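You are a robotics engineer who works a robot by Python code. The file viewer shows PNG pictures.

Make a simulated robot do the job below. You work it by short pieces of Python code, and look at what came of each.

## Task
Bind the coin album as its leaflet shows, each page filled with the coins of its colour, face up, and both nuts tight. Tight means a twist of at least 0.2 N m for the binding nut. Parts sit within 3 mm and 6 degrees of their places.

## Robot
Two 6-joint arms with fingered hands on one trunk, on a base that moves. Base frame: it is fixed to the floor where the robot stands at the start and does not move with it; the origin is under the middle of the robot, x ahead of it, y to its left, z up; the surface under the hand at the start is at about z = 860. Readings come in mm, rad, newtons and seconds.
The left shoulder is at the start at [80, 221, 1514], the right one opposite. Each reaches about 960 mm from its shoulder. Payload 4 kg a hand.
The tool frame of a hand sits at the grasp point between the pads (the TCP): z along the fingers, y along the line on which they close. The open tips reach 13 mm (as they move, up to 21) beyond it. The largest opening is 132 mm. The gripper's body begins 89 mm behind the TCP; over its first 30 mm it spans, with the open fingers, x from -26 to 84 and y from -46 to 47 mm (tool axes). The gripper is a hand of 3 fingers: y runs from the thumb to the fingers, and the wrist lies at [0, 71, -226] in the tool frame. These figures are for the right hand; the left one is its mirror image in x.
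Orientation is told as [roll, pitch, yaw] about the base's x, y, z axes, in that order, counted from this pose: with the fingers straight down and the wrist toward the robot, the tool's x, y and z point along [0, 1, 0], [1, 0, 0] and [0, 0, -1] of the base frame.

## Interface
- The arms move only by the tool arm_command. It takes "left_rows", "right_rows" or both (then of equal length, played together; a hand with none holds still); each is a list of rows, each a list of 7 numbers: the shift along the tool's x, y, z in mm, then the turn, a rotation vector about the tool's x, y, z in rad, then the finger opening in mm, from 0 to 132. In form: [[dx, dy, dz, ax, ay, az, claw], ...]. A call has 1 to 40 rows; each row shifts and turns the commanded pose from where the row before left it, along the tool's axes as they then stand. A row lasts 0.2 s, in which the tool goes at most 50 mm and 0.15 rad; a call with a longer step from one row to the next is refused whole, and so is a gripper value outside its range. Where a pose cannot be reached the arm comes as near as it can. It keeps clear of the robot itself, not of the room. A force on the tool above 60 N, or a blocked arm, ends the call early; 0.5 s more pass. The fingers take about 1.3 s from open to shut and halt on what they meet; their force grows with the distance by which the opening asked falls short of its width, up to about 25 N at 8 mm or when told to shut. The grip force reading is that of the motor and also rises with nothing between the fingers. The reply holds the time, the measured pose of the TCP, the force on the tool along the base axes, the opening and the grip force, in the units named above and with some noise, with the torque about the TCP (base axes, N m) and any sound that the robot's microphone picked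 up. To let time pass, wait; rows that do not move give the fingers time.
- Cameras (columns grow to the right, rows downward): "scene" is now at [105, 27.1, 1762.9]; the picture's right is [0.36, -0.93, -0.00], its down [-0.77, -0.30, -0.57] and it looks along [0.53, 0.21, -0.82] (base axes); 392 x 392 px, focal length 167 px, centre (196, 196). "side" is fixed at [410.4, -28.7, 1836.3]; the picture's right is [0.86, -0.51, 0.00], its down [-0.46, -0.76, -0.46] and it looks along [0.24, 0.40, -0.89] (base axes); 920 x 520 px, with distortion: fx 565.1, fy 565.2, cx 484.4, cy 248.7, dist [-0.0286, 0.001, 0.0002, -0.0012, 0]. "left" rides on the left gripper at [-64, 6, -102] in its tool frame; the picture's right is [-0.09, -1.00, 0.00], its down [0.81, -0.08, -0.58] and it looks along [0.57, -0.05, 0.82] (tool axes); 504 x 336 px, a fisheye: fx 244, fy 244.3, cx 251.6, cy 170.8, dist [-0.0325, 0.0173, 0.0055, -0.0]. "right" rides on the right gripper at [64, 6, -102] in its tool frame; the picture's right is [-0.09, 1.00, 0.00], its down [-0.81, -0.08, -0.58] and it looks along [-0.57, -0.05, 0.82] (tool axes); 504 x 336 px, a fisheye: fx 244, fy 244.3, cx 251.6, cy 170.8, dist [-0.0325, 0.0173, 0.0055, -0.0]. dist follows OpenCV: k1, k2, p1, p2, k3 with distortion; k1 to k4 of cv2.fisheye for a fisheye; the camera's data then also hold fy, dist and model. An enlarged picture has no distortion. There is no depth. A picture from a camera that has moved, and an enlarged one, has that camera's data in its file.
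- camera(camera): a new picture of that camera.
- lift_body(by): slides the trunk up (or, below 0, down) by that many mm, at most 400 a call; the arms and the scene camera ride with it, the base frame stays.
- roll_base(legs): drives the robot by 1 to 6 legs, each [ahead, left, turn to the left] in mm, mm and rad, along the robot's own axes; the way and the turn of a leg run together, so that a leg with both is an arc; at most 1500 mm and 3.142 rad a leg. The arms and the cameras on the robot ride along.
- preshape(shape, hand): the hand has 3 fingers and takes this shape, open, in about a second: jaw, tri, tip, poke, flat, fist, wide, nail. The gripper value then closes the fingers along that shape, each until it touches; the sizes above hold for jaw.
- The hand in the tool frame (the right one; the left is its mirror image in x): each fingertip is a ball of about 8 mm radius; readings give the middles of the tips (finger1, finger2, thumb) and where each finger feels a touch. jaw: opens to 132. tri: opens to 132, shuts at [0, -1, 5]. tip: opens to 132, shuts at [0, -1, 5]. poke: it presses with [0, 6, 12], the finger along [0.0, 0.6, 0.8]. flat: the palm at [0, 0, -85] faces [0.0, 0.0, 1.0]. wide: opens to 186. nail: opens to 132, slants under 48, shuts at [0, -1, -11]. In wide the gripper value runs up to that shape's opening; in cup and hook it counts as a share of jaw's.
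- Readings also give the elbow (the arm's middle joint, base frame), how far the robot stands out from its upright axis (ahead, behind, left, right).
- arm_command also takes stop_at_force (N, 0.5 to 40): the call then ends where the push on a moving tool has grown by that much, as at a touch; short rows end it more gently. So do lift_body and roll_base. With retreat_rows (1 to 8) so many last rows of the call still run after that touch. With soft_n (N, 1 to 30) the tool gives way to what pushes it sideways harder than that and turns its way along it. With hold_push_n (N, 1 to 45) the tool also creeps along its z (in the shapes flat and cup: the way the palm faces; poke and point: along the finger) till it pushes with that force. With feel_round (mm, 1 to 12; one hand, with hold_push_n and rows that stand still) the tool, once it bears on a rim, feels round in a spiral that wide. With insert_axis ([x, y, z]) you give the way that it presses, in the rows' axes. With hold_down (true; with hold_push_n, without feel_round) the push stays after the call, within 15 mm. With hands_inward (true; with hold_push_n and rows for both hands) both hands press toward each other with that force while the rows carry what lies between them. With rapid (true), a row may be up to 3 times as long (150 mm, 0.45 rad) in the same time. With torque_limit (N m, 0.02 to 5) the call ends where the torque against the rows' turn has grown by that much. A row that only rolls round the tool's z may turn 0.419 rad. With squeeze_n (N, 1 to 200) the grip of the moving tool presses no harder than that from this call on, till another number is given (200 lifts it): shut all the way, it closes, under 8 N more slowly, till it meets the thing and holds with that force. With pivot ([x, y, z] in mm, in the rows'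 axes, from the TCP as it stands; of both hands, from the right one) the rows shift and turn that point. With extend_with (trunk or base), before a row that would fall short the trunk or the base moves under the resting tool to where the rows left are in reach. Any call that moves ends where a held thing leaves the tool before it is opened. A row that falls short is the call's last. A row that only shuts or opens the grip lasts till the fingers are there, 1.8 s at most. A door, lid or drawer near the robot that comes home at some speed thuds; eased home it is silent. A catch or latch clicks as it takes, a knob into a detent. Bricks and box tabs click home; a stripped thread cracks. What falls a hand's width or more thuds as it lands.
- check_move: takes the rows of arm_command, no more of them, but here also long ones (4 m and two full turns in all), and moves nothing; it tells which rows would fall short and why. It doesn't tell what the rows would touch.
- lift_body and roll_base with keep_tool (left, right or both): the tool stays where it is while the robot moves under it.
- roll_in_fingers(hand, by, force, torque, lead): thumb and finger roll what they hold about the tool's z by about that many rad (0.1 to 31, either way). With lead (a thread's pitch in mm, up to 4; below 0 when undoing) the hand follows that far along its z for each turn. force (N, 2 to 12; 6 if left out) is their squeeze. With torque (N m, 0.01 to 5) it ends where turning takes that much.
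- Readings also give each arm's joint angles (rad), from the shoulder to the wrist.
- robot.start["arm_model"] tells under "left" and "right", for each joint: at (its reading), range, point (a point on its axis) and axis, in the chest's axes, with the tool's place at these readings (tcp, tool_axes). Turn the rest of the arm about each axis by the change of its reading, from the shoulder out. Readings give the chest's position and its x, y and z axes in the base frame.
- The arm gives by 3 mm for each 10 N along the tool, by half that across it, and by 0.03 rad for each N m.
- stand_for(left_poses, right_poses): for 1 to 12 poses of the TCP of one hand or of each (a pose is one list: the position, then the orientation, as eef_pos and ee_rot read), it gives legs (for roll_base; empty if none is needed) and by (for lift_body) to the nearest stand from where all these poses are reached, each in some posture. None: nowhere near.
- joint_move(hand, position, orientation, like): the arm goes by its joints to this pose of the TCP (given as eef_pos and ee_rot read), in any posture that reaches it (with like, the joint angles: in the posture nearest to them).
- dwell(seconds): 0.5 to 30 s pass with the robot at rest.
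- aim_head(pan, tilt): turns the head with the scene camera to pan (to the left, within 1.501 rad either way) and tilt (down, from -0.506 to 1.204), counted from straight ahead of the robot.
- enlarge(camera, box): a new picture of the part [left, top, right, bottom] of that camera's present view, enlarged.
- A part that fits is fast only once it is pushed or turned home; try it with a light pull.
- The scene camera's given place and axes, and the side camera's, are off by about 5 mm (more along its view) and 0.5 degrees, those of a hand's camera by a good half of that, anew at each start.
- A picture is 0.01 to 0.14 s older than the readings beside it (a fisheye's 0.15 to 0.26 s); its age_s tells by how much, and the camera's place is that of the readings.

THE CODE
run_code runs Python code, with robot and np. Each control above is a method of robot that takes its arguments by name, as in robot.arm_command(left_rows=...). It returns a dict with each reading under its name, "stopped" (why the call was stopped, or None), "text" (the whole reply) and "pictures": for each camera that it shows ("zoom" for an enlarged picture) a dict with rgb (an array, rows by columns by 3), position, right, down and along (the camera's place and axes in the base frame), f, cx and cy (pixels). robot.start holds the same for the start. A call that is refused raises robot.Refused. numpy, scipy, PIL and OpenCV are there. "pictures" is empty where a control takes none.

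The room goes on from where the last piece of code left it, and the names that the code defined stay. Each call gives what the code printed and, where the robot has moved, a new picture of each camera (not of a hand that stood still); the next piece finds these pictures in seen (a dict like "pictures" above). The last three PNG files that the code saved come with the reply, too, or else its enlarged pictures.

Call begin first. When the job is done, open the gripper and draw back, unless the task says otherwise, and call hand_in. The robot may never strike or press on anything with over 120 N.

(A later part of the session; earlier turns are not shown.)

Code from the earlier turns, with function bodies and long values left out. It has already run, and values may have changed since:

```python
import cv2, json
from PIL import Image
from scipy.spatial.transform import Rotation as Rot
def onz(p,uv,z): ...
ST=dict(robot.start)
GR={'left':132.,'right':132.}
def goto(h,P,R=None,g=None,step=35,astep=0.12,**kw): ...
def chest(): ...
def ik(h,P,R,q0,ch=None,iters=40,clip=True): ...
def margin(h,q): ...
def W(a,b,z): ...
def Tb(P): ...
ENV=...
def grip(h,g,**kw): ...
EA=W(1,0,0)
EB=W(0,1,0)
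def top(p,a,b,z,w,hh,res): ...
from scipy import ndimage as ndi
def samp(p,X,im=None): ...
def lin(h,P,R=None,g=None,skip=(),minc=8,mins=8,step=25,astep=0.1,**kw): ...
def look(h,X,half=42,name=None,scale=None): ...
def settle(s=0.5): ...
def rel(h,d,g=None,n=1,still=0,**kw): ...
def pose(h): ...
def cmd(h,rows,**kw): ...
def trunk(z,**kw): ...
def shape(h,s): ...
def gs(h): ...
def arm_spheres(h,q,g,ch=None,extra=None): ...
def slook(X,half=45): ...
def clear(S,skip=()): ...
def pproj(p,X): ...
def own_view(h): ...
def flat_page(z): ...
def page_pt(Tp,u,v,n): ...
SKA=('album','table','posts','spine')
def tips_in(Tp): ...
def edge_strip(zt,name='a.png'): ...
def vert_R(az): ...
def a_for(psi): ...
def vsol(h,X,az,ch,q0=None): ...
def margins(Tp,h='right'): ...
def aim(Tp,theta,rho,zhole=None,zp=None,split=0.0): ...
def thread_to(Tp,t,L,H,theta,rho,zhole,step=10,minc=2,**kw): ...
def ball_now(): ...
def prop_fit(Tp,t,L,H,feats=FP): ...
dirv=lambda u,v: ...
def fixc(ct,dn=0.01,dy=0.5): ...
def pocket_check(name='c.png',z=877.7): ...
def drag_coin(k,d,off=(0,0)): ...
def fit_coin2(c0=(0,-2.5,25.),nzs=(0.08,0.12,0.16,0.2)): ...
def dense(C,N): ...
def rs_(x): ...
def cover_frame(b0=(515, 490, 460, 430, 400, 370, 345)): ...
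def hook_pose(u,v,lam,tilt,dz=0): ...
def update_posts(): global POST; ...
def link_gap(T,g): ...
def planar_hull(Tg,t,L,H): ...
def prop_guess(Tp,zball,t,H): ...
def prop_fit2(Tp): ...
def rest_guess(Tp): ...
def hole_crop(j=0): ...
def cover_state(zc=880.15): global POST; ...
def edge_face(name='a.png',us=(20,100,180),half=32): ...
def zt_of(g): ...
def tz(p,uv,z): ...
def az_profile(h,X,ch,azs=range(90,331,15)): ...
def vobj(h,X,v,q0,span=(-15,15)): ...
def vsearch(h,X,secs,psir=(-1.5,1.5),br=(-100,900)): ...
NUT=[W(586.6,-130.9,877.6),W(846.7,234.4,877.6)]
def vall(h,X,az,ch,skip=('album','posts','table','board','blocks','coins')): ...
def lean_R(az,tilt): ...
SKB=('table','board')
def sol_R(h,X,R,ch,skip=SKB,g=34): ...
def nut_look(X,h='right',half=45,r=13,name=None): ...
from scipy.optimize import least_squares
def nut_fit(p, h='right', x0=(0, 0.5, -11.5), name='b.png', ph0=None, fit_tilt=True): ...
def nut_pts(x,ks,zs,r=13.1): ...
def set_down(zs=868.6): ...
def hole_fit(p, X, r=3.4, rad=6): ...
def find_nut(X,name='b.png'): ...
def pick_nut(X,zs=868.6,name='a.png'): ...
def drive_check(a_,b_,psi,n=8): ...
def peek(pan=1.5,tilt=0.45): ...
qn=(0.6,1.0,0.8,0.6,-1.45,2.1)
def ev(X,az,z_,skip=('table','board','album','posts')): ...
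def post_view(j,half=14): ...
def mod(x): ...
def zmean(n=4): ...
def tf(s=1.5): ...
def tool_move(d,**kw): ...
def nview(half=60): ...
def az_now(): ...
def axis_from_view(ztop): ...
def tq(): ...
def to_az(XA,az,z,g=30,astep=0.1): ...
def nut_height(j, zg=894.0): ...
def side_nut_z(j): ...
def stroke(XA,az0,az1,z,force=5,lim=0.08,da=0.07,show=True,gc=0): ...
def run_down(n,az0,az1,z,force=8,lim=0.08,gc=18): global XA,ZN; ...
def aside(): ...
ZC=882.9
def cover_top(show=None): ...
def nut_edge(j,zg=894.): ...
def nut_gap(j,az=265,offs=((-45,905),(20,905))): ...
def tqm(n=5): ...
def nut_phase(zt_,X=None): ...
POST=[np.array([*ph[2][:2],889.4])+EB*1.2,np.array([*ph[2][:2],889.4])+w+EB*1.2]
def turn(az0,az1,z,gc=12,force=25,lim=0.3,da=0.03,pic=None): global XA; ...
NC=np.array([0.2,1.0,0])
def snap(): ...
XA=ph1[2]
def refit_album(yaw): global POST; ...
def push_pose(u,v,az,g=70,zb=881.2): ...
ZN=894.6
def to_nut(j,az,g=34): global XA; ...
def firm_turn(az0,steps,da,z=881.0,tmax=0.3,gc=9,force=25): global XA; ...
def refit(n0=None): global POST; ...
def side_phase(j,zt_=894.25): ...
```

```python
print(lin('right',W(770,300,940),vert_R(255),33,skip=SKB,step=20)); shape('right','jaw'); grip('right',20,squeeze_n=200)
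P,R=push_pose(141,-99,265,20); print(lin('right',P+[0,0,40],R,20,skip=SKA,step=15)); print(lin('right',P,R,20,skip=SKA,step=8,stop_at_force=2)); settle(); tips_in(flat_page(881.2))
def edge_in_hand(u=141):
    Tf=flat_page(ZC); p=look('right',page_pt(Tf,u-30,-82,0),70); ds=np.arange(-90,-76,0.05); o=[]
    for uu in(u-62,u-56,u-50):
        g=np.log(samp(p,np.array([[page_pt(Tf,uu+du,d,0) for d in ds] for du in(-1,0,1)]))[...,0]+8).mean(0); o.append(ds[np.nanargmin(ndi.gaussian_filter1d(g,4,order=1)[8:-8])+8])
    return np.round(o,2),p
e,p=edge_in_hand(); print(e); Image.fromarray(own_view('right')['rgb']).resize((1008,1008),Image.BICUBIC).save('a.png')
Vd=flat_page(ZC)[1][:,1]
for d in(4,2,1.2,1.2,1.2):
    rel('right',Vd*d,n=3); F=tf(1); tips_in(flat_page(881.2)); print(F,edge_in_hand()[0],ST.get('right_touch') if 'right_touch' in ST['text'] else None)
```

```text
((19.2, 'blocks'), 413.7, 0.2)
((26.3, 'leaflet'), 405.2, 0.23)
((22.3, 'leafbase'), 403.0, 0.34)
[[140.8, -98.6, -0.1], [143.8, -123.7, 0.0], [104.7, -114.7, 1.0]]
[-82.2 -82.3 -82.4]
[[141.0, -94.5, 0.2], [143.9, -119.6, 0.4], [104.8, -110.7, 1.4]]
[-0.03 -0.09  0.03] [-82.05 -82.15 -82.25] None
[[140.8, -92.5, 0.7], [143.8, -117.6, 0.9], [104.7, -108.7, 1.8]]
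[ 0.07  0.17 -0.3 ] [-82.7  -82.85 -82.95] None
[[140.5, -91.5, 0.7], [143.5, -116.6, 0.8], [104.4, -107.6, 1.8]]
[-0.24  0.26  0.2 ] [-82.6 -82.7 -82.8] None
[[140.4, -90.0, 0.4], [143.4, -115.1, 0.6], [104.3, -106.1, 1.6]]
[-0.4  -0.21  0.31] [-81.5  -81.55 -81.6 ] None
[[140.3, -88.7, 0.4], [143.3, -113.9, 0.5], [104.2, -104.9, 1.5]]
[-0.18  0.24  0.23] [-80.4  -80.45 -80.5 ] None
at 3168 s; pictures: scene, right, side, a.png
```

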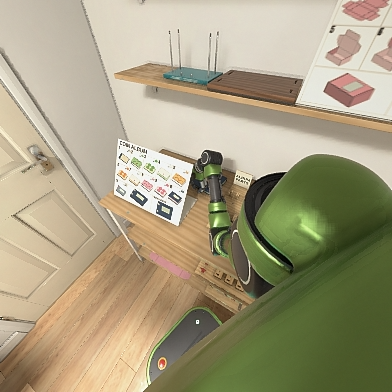

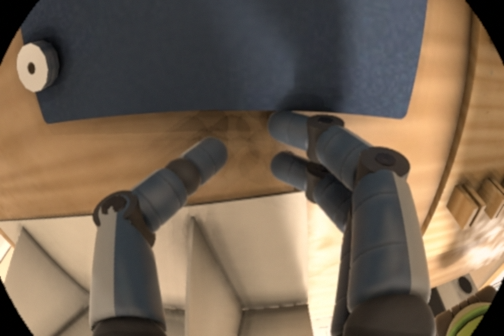

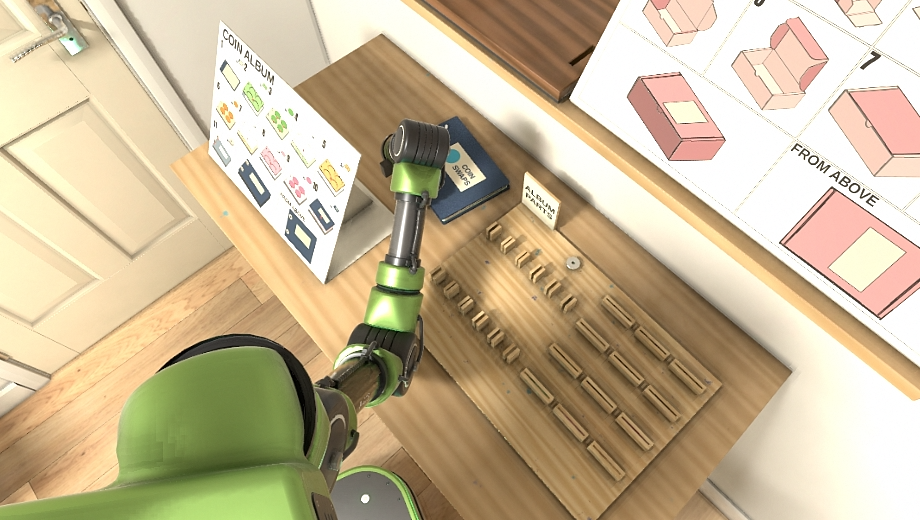

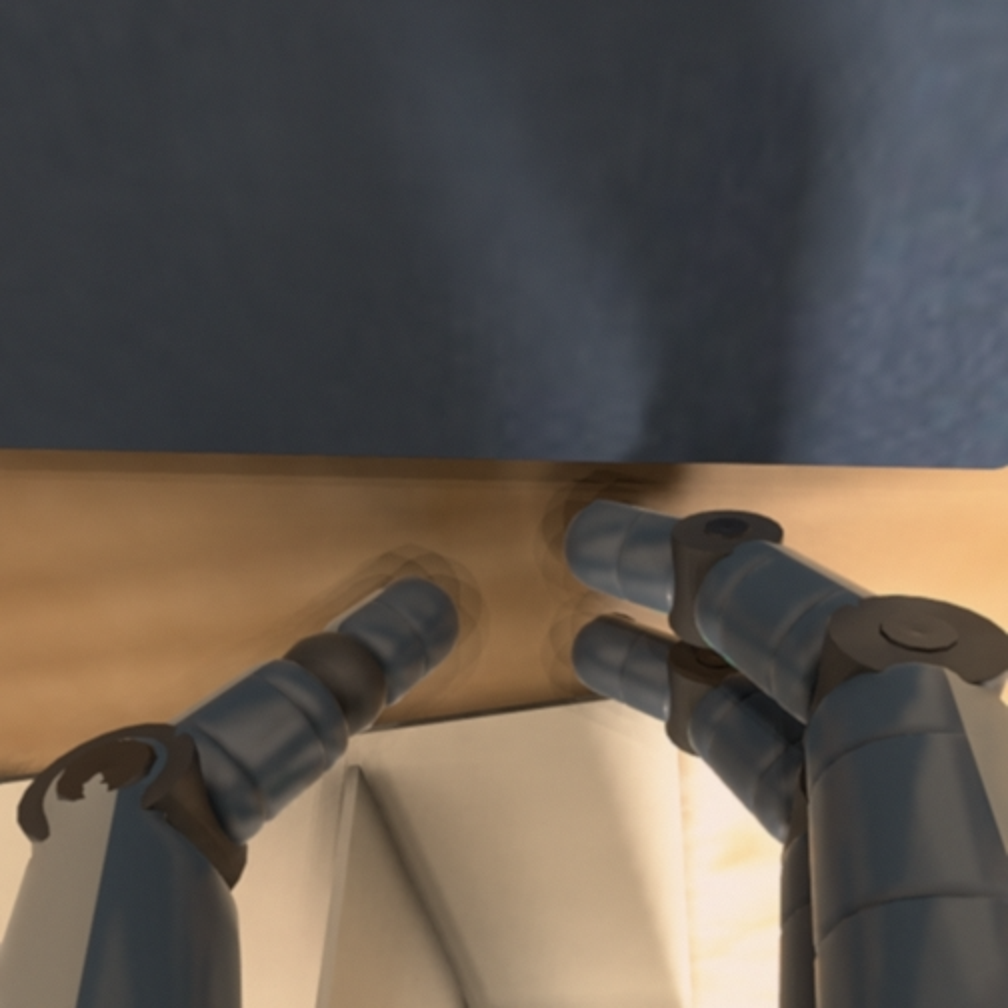

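```python
rel('right',-Vd*8,n=3); P,R=pose('right'); print(lin('right',[*P[:2],938],R,20,skip=SKA,step=10))
print(lin('right',W(770,240,940),vert_R(250),20,skip=SKB,step=20)); print(lin('right',W(800,130,940),vert_R(238),20,skip=SKB,step=20)); settle()
refit(); side_nut_z(0); cover_top(); side_phase(0); Image.fromarray(edge_strip(ZC)).save('c.png')
pe=slook(page_pt(flat_page(872),201,0,0),30); Image.fromarray(pe['rgb']).resize((1610,907),Image.BICUBIC).save('a.png')
```

```text
((24.8, 'leaflet'), 404.0, 0.29)
((32.1, 'blocks'), 406.6, 0.18)
((32.9, 'blocks'), 414.7, 0.17)
edge at u=12: -81.46 slope -0.0010 0.02
[[798.8, 525.0, 889.4], [887.6, 508.4, 889.4]] yaw -10.59
edge at u=12: -81.49 slope -0.0003 0.02
edge at u=12: -81.49 slope -0.0003 0.02
[[798.8, 525.0, 889.4], [887.6, 508.4, 889.4]] yaw -10.61
edge at u=12: -81.49 slope -0.0001 0.01
nut top z 894.10 off line 0.08
far edge offset: at holes -1.24, middle -1.53, fore -1.88; turn -0.19 deg (rms 0.07) | hinge offset 0.16 turn -0.31
phase 3.7 on album 14.3
at 3175 s; pictures: scene, right, side, c.png, a.png
```

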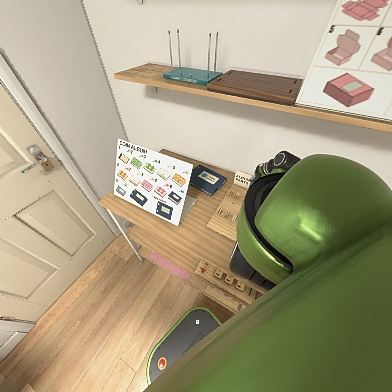

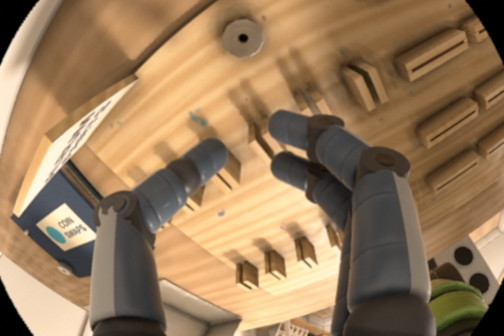

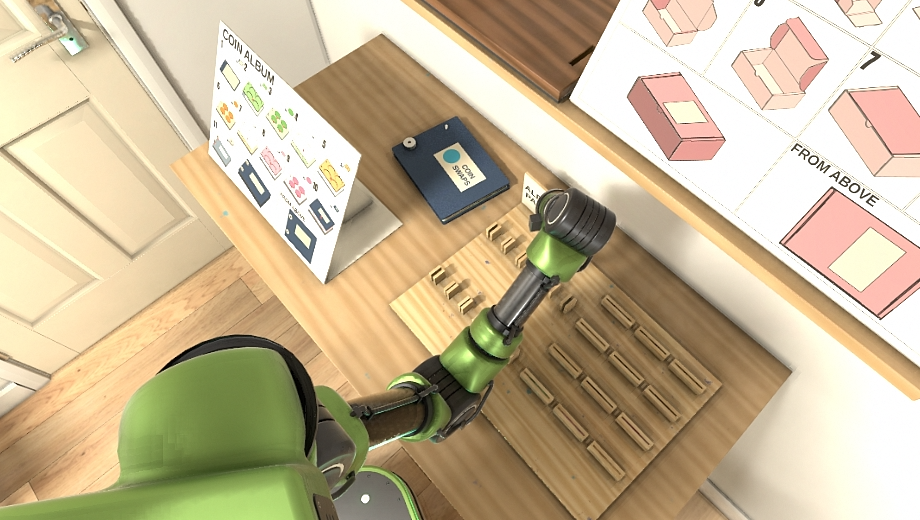

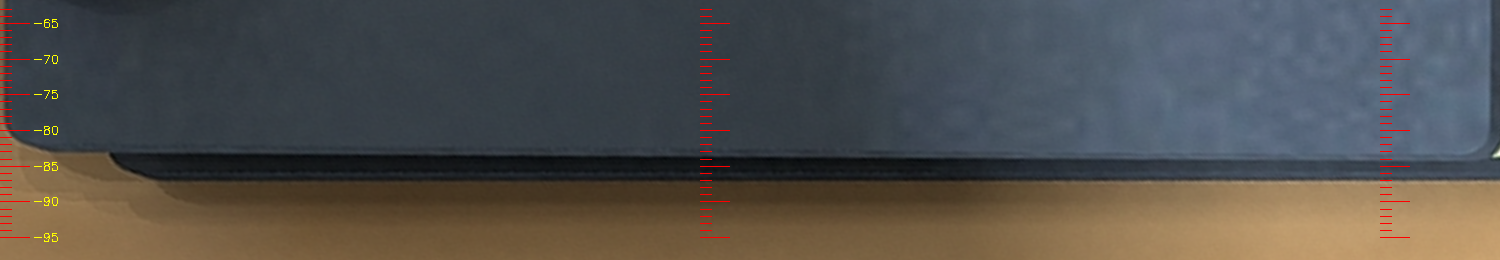

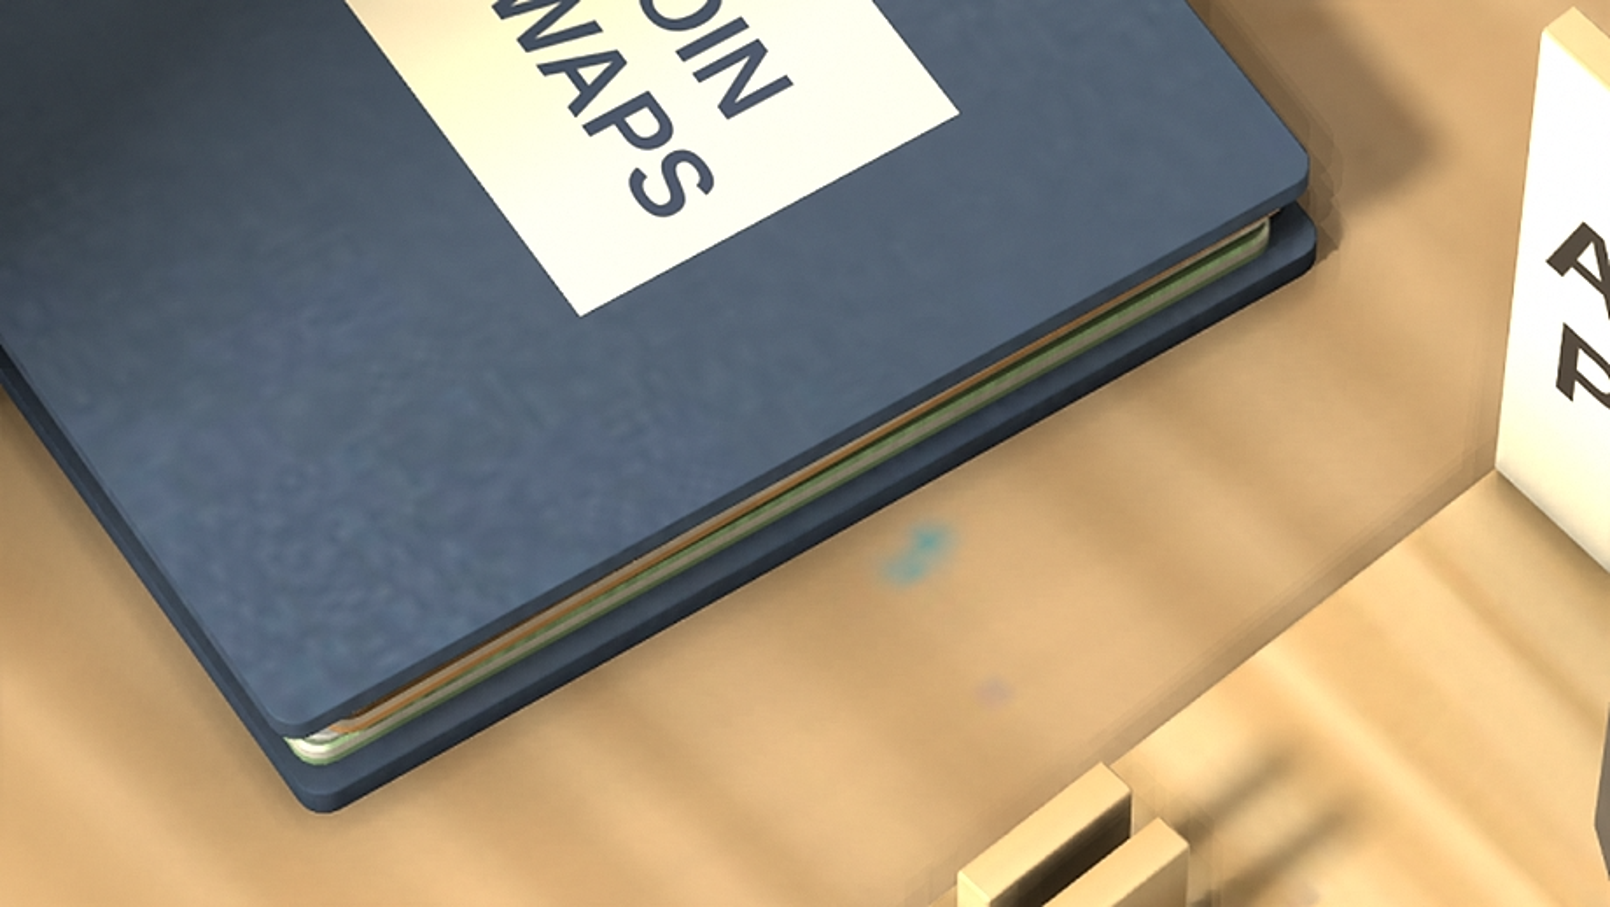

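```python
shape('right','nail'); grip('right',34,squeeze_n=200)
to_nut(0,268); to_az(XA,268,882.6,g=33); settle()
cmd('right',[[0,0,0,0,0,0,18]]*2,squeeze_n=8); snap()
R=pose('right')[1]; P=pose('right')[0]
goto('right',P-EA*17-EB*2,vert_R(274),18,step=1.5,astep=0.02,stop_at_force=6); snap()
cmd('right',[[0,0,0,0,0,0,33]]*2); settle(); ph=nut_phase(ZN); XA=ph[2]; print(ph[:2],Tb(XA))
aside(); print(lin('right',W(800,130,935),vert_R(238),GR['right'],skip=SKB,step=20)); settle()
pf=refit_album(-5)
```

```text
(3.6, 0.013) [797.534 523.341 894.6  ]
w 21.3 g 4.4 y [18.8, 17.3, -18.9] z [-10.7, -11.9, -13.1] touch [-10.8, None, -12.7] F [0.2 0.5 0.2] Tz 0.0 az 268.3
w 19.1 g 2.8 y [17.3, 17.0, -18.2] z [-10.8, -10.6, -12.2] touch [-10.4, None, -12.5] F [ 2.6  0.4 -0.8] Tz -0.01 az 273.8
(7.1, 0.011) [783.89  522.033 894.6  ]
((26.6, 'leaflet'), 415.9, 0.47)
((18.9, 'posts'), 413.0, 0.19)
((26.5, 'blocks'), 413.8, 0.19)
at 3202 s; pictures: scene, right, side, b.png, c.png
```

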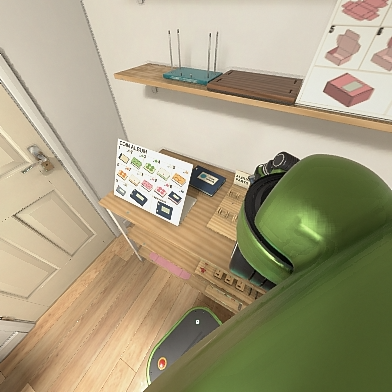

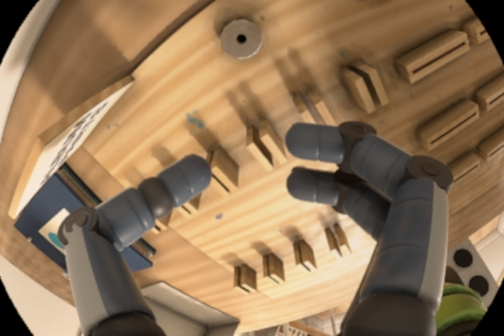

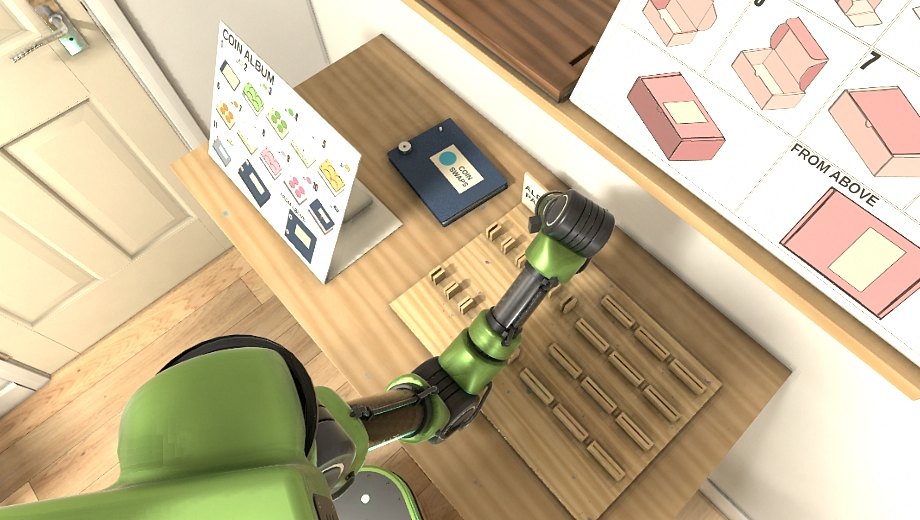

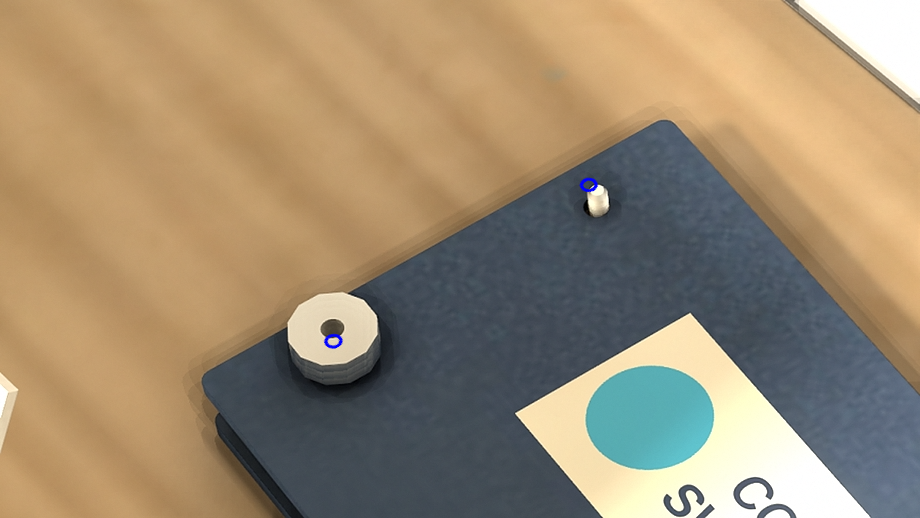

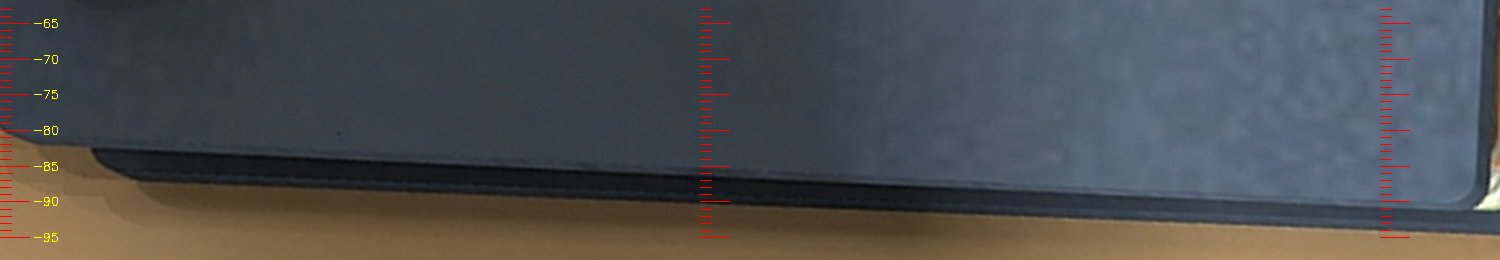

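```python
refit(); cover_top(); side_phase(0)
ENV['posts']=([770,495,860],[890,540,896]); ENV['album']=([718,305,850],[920,545,884])
cp,cR=chest(); XF=np.array([*POST[1][:2],883.])
for z_ in(1255,1275,1298):
    print(z_,' '.join('%d:%s'%(az,ev(XF,az,z_)) for az in(235,240,245,255,265,275,280,285,290)))
R=vert_R(240); print(lin('right',NUT[1]+[0,0,45],R,38,skip=SKB,step=12)); print(lin('right',NUT[1]+[0,0,22],R,38,skip=SKB,minc=5,step=12)); settle()
NUT[1]=find_nut(NUT[1])
```

```text
edge at u=12: -81.36 slope 0.0004 0.01
[[784.6, 523.7, 889.4], [874.1, 512.3, 889.4]] yaw -7.27
edge at u=12: -81.36 slope -0.0000 0.02
edge at u=12: -81.36 slope -0.0000 0.02
[[784.6, 523.7, 889.4], [874.1, 512.3, 889.4]] yaw -7.28
edge at u=12: -81.36 slope 0.0000 0.02
far edge offset: at holes -1.07, middle -1.44, fore -1.89; turn -0.24 deg (rms 0.05) | hinge offset 0.03 turn -0.33
phase 7.0 on album 14.3
1255 235:0.20/wal45 240:0.30/wal42 245:0.39/wal38 255:0.58/wal33 265:0.68/wal30 275:0.63/wal29 280:0.57/wal29 285:0.48/wal30 290:0.33/wal32
1275 235:0.21/wal45 240:0.31/wal42 245:0.41/wal38 255:0.61/wal33 265:0.70/wal30 275:0.58/wal29 280:0.50/wal29 285:0.38/wal30 290:--
1298 235:0.22/lea44 240:0.33/wal42 245:0.43/wal38 255:0.64/wal33 265:0.64/wal30 275:0.49/wal29 280:0.38/wal29 285:-- 290:--
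((17.5, 'sign'), 420.1, 0.19)
((13.1, 'blocks'), 423.8, 0.25)
nut [842.7 101.9 880.4] 92.4
at 3205 s; pictures: scene, right, side, b.png
```

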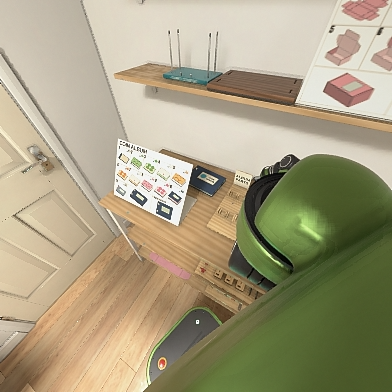

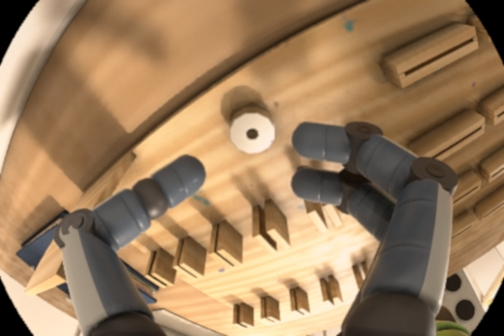

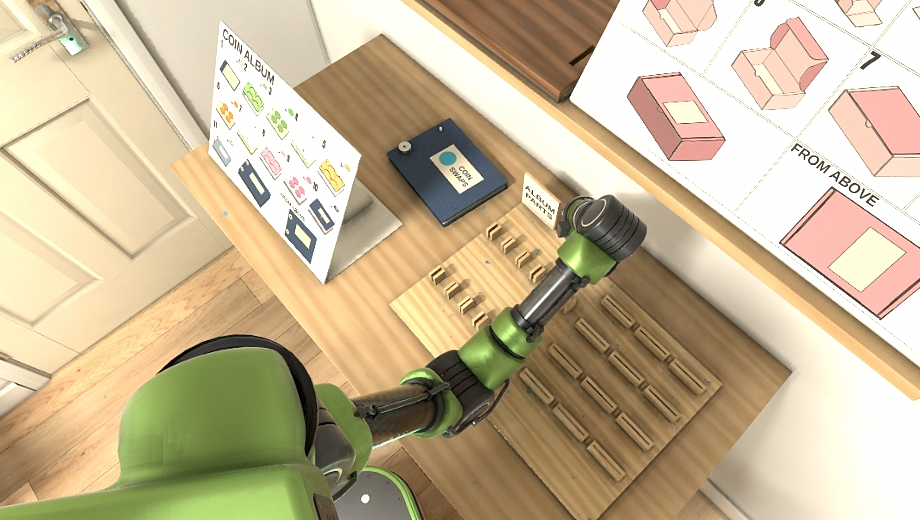

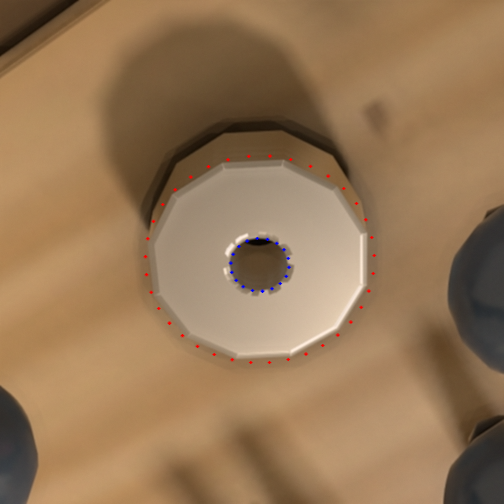

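```python
pick_nut(NUT[1])
P,R=pose('right'); print(lin('right',[*P[:2],925],R,0,skip=SKB,minc=5,step=8))
print(lin('right',W(775,150,930),vert_R(240),0,skip=SKB,step=20))
print(lin('right',W(775,310,930),vert_R(250),0,skip=SKB,step=20))
print(lin('right',W(840,430,930),vert_R(260),0,skip=SKB,step=20)); gs('right')
trunk(1265,keep_tool='right'); settle(); gs('right')
```

```text
[842.1 101.6 866.4] [ 1.276 -0.563  2.43 ]
w 38.2 g 0.1 tips [[12.2, 27.6, -10.8], [-12.5, 26.4, -11.2], [0.3, -28.1, -11.7]] touch [None, None, [-0.5, -27.9, -1.2]] F [1.7, -0.4, 1.9]
w 16.8 g 5.4 tips [[11.6, 14.6, -11.4], [-11.8, 14.6, -11.4], [-0.5, -17.8, -12.2]] touch [[7.1, 10.4, -11.2], [-7.3, 9.9, -11.3], [0.0, -13.6, -9.4]] F [-0.2, 1.1, 1.4]
w 16.9 g 4.9 tips [[12.2, 16.2, -11.2], [-11.8, 14.6, -11.4], [-0.5, -17.8, -12.2]] touch [[7.7, 10.8, -12.1], [-7.1, 10.4, -11.2], [-0.6, -10.2, -12.0]] F [-0.6, -0.6, -0.8]
((16.0, 'blocks'), 423.4, 0.22)
((19.7, 'blocks'), 413.2, 0.18)
((23.1, 'blocks'), 412.6, 0.19)
((32.2, 'album'), 414.0, 0.3)
w 16.6 g 4.5 tips [[12.5, 16.1, -10.8], [-11.8, 14.6, -11.4], [-0.3, -18.4, -11.9]] touch [[6.8, 11.2, -10.9], [-6.8, 9.8, -11.0], [-1.2, -10.8, -12.2]] F [-0.3, -0.3, 0.8]
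trunk [  57.4   80.7 1265.5] None
w 16.6 g 5.1 tips [[12.5, 16.1, -10.8], [-11.8, 14.6, -11.4], [-0.3, -18.4, -11.9]] touch [[6.7, 10.9, -10.4], [-6.5, 9.0, -10.2], [-0.4, -11.1, -13.1]] F [0.0, -1.0, -0.5]
at 3224 s; pictures: scene, right, left, side, a.png
```

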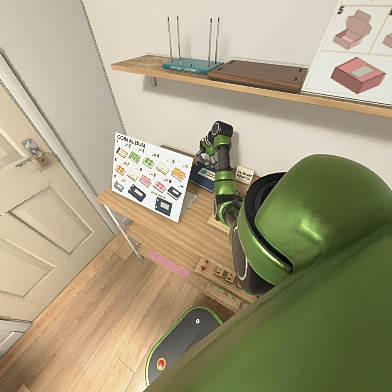

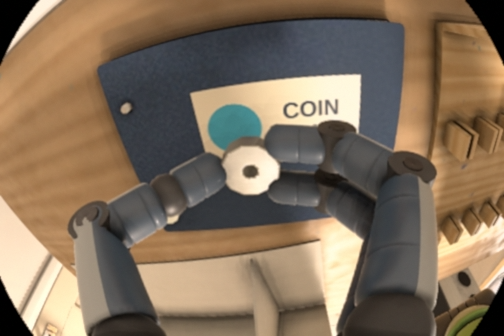

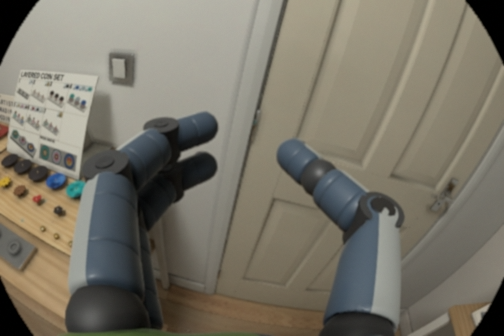

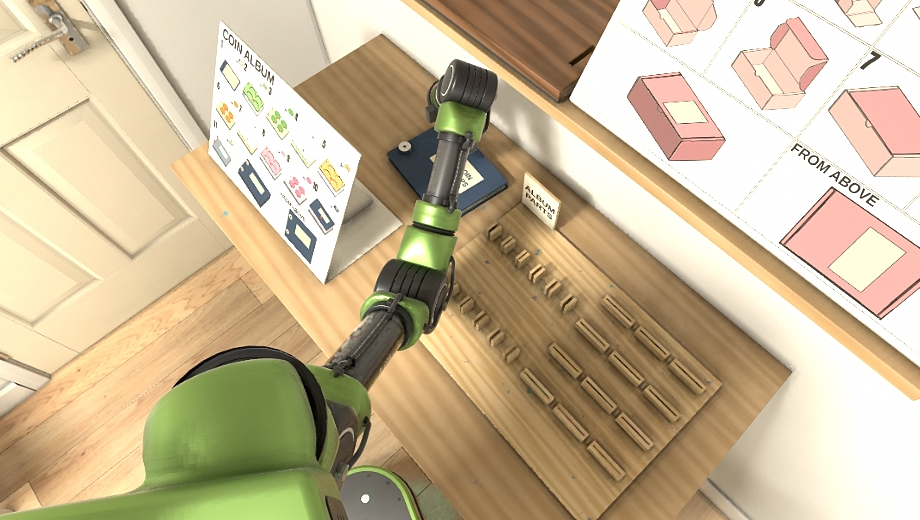

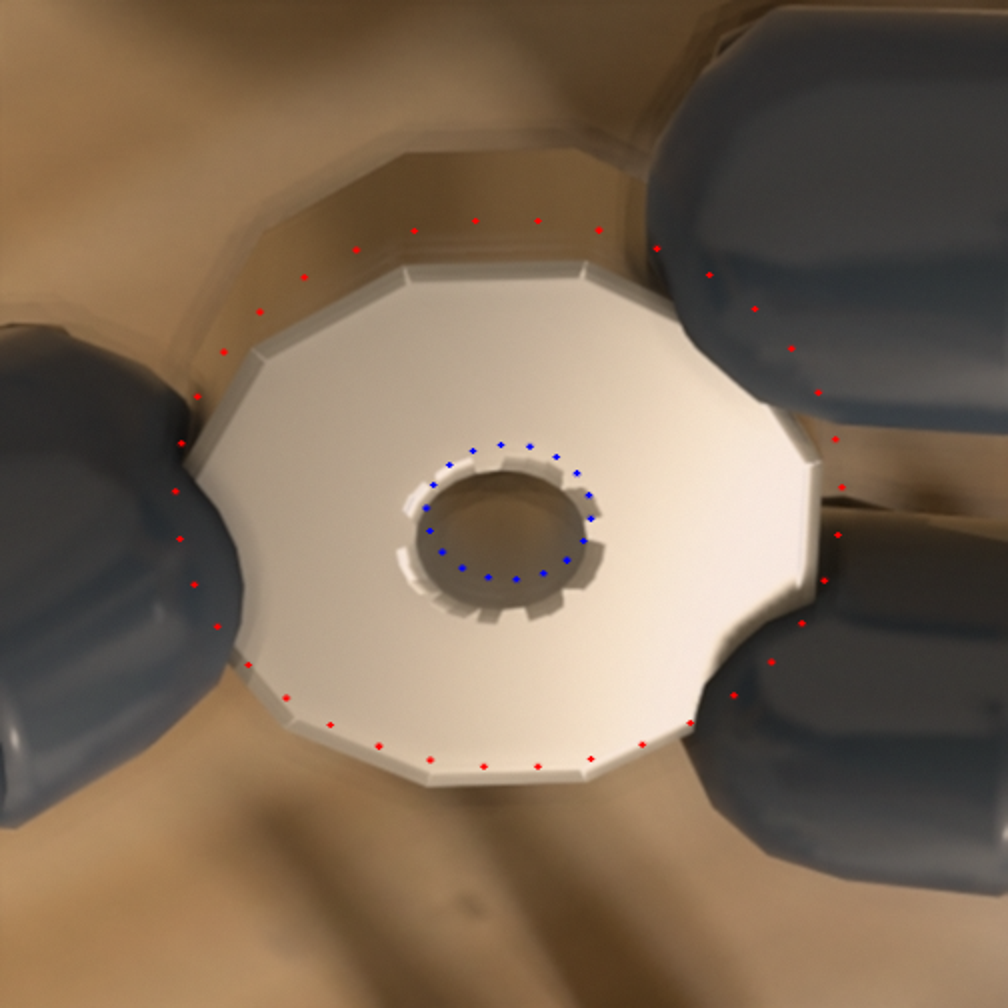

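```python
R=vert_R(265); PV=[]; ims=[]; Xg=POST[1]-EB*1.7-EA*0.4
for X in(np.array([*Xg[:2],915.])-R[:,0]*40,np.array([*Xg[:2],903.])-R[:,0]*22,np.array([*Xg[:2],916.])):
    print(lin('right',X,R,0,skip=SKA,step=12)); p,im=post_view(1); PV.append(p); ims.append(im)
Image.fromarray(np.hstack(ims)).save('a.png')
P,R_=pose('right'); pn=look('right',P+R_@[0,0.5,-9],50); Image.fromarray(pn['rgb']).resize((1008,1008),Image.BICUBIC).save('b.png')
```

```text
((50.2, 'leaflet'), 423.4, 0.43)
((52.9, 'wall'), 424.5, 0.58)
((31.0, 'wall'), 428.1, 0.61)
at 3230 s; pictures: scene, right, side, a.png, b.png
```

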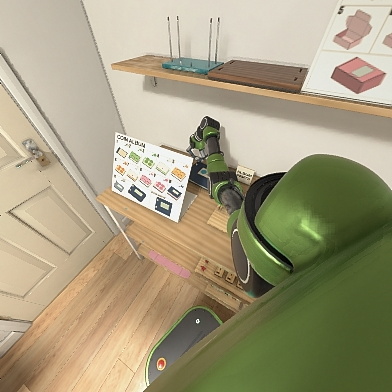

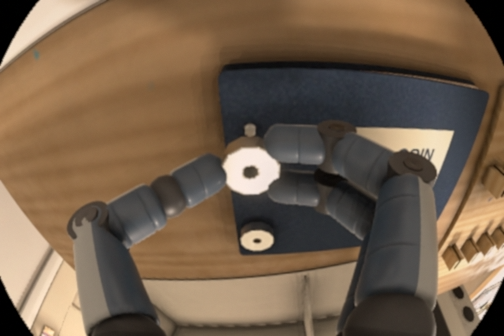

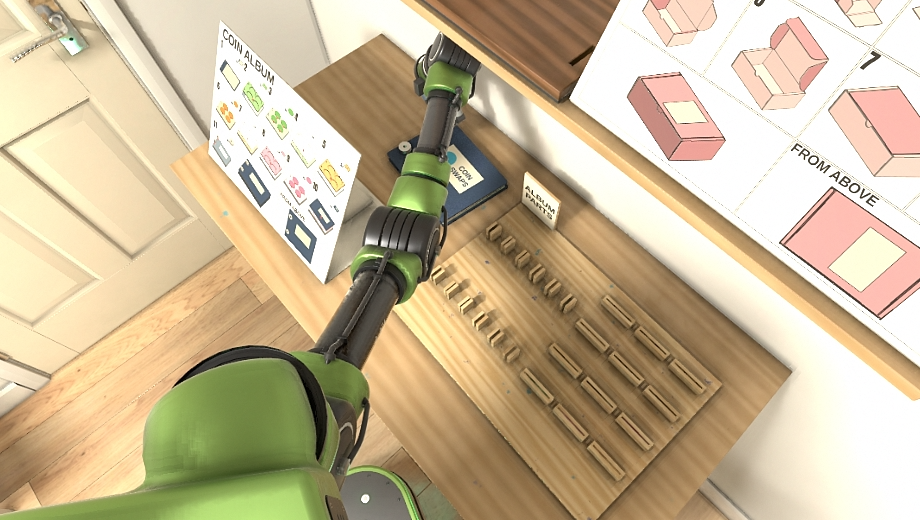

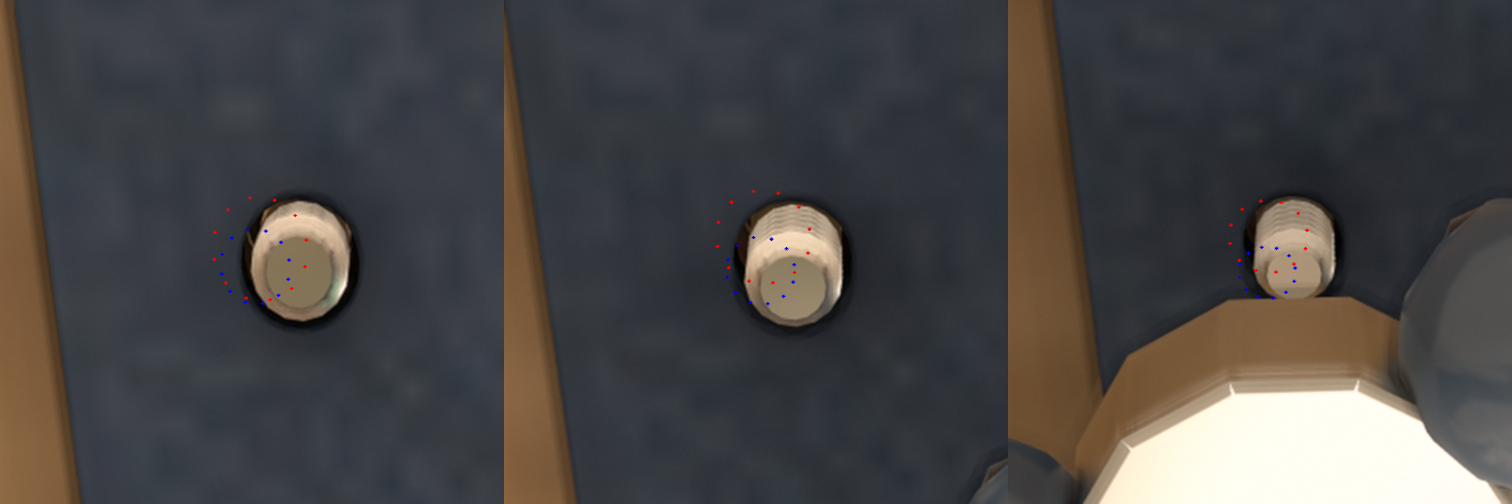

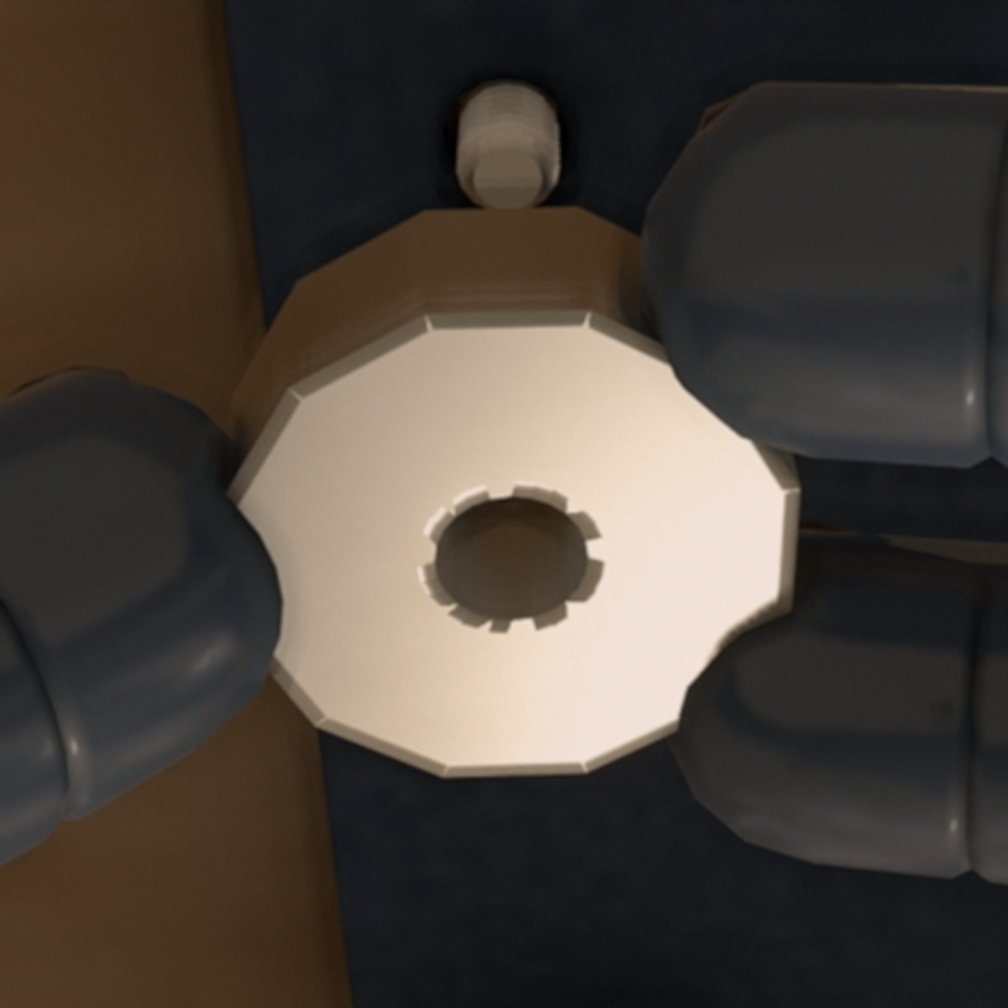

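```python
P,R_=pose('right')
uv=np.array([(426,314),(289,389),(227,494),(317,728),(443,779),(587,773),(792,611),(800,489),(588,311),(423,210),(299,280),(579,206)])/2.-0.25
ks=[0,-1,-2,-4,-5,-6,4,3,1,0,-1,1]; zs=np.array([0]*9+[9]*3)
f=lambda x:(pproj(pn,P+nut_pts(x,ks,zs,13.13)@R_.T)-uv).ravel()
s=least_squares(f,[0,0,-11,0,0,0]); print(s.x[:3].round(2),np.degrees(s.x[3:6]).round(1),np.abs(s.fun).max().round(1))
Q=Rot.from_rotvec([s.x[3],s.x[4],0]).as_matrix(); bot=s.x[:3]+Q@[0,0,12]; print('collar bottom',bot.round(2))
Xs=[onz(pn,np.array([507,177])/2.,889.4)[0],onz(PV[0],np.array([299,272.]),889.4)[0],onz(PV[1],np.array([289,287.]),889.4)[0],onz(PV[2],np.array([286,274.]),889.4)[0]]
for X in Xs: print(Tb(X).round(2),((X-P)@R_).round(2))
```

```text
[  0.01   0.62 -13.02] [  1.5   0.3 -10. ] 4.4
collar bottom [ 0.09  0.31 -1.02]
[873.73 510.36 889.4 ] [-0.74  0.24 26.29]
[873.38 509.71 889.4 ] [-1.03  0.91 26.29]
[872.79 510.52 889.4 ] [-1.68  0.15 26.29]
[873.68 510.35 889.4 ] [-0.79  0.25 26.29]
at 3230 s; pictures: none, as the robot has not moved
```

```python
print(s.fun.round(1).reshape(-1,2).tolist())
keep=[0,1,3,4,5,7,8,9,10,11]
f2=lambda x:(pproj(pn,P+nut_pts(x,np.array(ks)[keep],zs[keep],13.13)@R_.T)-uv[keep]).ravel()
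s=least_squares(f2,s.x); print(s.x[:3].round(2),np.degrees(s.x[3:6]).round(1),np.abs(s.fun).max().round(1))
Q=Rot.from_rotvec([s.x[3],s.x[4],0]).as_matrix(); bot=s.x[:3]+Q@[0,0,12]; print('collar bottom',bot.round(2))
d=R_@np.array([-0.85-bot[0]+0.2,0.3-bot[1],0])
rel('right',d+[0,0,891.5-P[2]],n=8,stop_at_force=2); settle(); print(Tb(pose('right')[0]),tf())
rel('right',[0,0,-9],n=18,stop_at_force=1.5); settle(); print(Tb(zmean()),tf()); gs('right')
Image.fromarray(nview()['rgb']).resize((1008,1008),Image.BICUBIC).save('b.png')
```

```text
[[-0.1, -0.8], [0.2, -1.6], [-3.2, 4.4], [-0.4, -1.7], [0.7, -1.3], [-0.1, -0.3], [-0.2, 0.5], [0.0, -0.5], [0.8, -1.3], [1.9, 0.8], [0.3, 0.9], [0.1, 1.0]]
[  0.28   0.65 -13.51] [  1.7   0.9 -10. ] 1.0
collar bottom [ 0.46  0.3  -1.52]
[873.892 510.811 891.166] [0.27 0.09 0.24]
STOPPED stopped in row 14 (right hand): the force on the tool changed by as much as was asked; the commanded pose now lies on the row's line, as far along as the tool got
[874.868 510.67  885.9  ] [-0.63 -0.04 -0.29]
w 17.6 g 5.4 tips [[12.6, 14.7, -10.7], [-12.4, 13.7, -11.3], [-0.6, -19.3, -11.6]] touch [[7.2, 11.2, -11.1], [-6.8, 9.8, -11.2], [0.1, -12.3, -12.0]] F [-0.8, 0.3, 1.2]
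at 3241 s; pictures: scene, right, side, b.png
```

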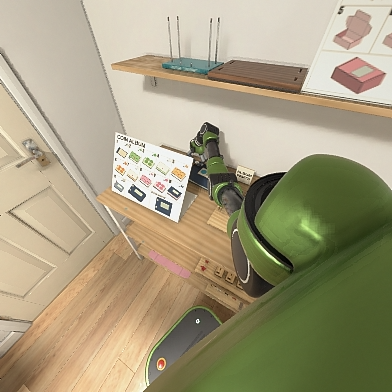

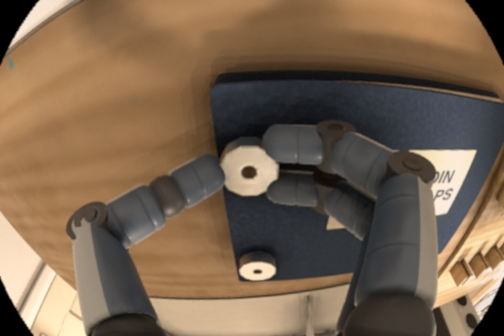

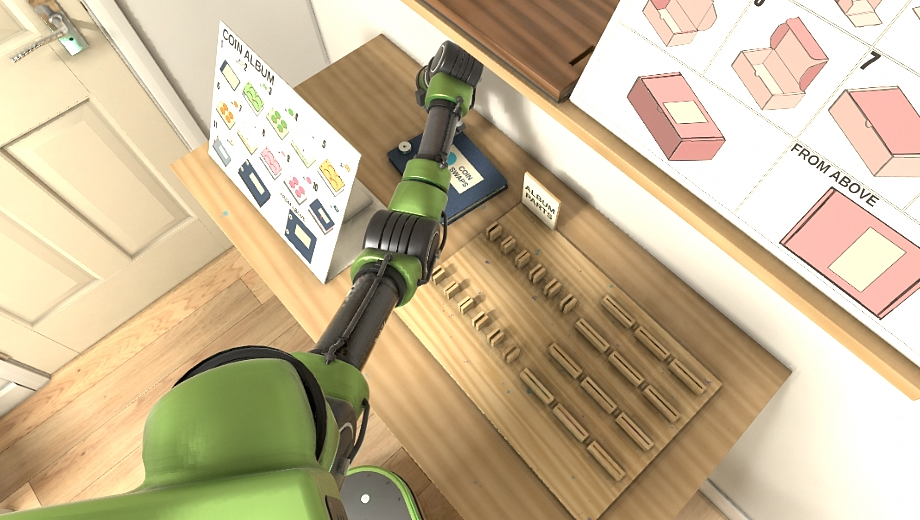

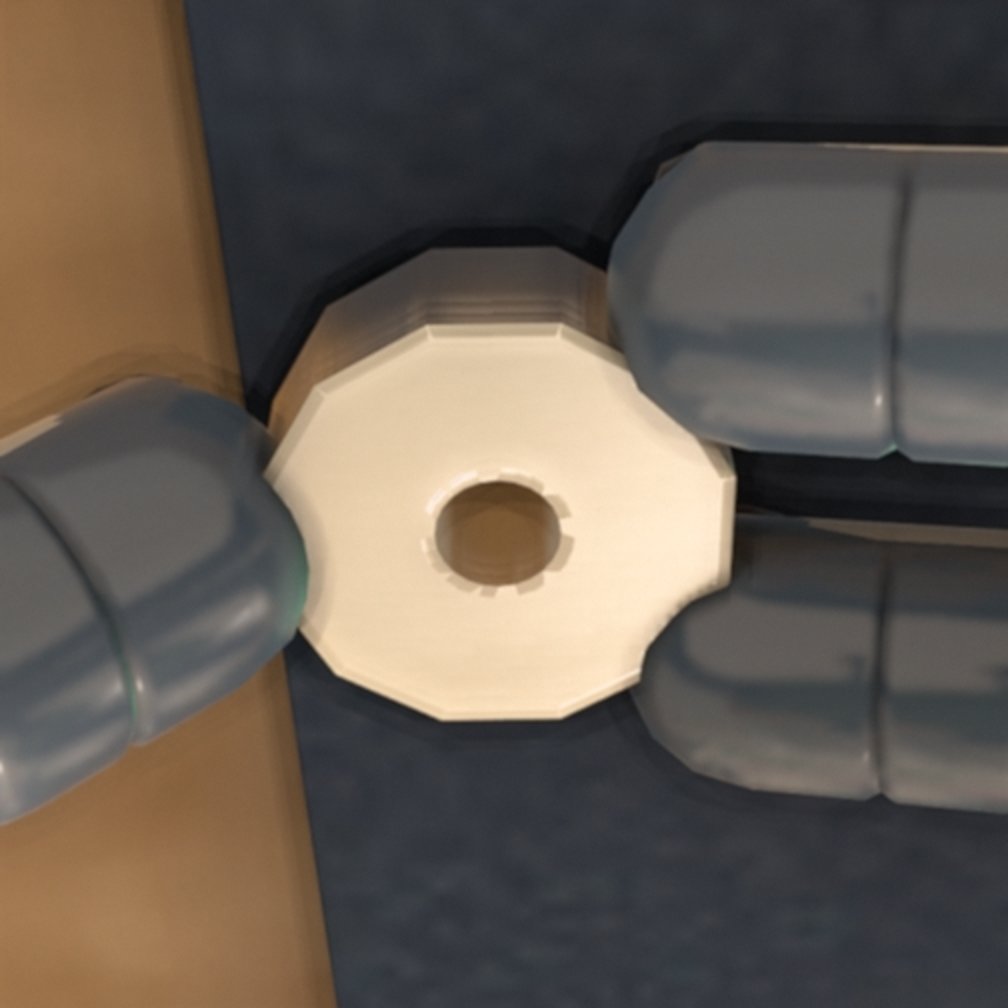

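```python
r=cmd('right',[[0,0,0,0,0,0,0]]*5,hold_push_n=2.0); print(tf(),ST['right_eef_pos'])
tool_move([0,0,-0.8]); print(tf(),ST['right_eef_pos'])
for d in([-1.0,0,0],[-1.0,0,0],[1.0,0,0],[1.0,0,0],[0,1.0,0],[0,-1.0,0],[0,-1.0,0],[0,1.0,0]):
    tool_move(d); F=tf(); print(d,F,Tb(np.array(ST['right_eef_pos'])).round(1))
    if np.abs(F).max()>6: break
gs('right'); Image.fromarray(nview()['rgb']).resize((1008,1008),Image.BICUBIC).save('b.png')
```

```text
[-1.21  1.    1.09] [736.9, 696.1, 885.2]
[-1.09 -0.05  2.11] [737.2, 695.8, 885.4]
[-1.0, 0, 0] [ 0.93 -0.3   2.18] [874.9 511.2 885.4]
[-1.0, 0, 0] [ 0.33 -1.01  1.92] [872.4 511.6 885.9]
[1.0, 0, 0] [-0.58 -0.93  2.4 ] [873.2 511.3 885.5]
[1.0, 0, 0] [-1.16  0.22  2.07] [875.8 511.6 884.9]
[0, 1.0, 0] [-0.53 -0.86  2.25] [875.6 509.9 885.9]
[0, -1.0, 0] [0.99 0.33 1.34] [875.4 510.2 885.8]
[0, -1.0, 0] [-0.21  1.59  1.98] [875.3 511.3 886.9]
[0, 1.0, 0] [-0.66 -0.02  0.75] [875.5 511.  886.6]
w 15.7 g 5.3 tips [[12.2, 15.6, -9.8], [-12.1, 14.7, -10.4], [0.6, -18.2, -11.7]] touch [[6.6, 11.0, -11.6], [-7.5, 11.1, -10.7], [-0.6, -11.1, -12.3]] F [-1.7, -0.5, -0.8]
at 3261 s; pictures: scene, side, b.png
```

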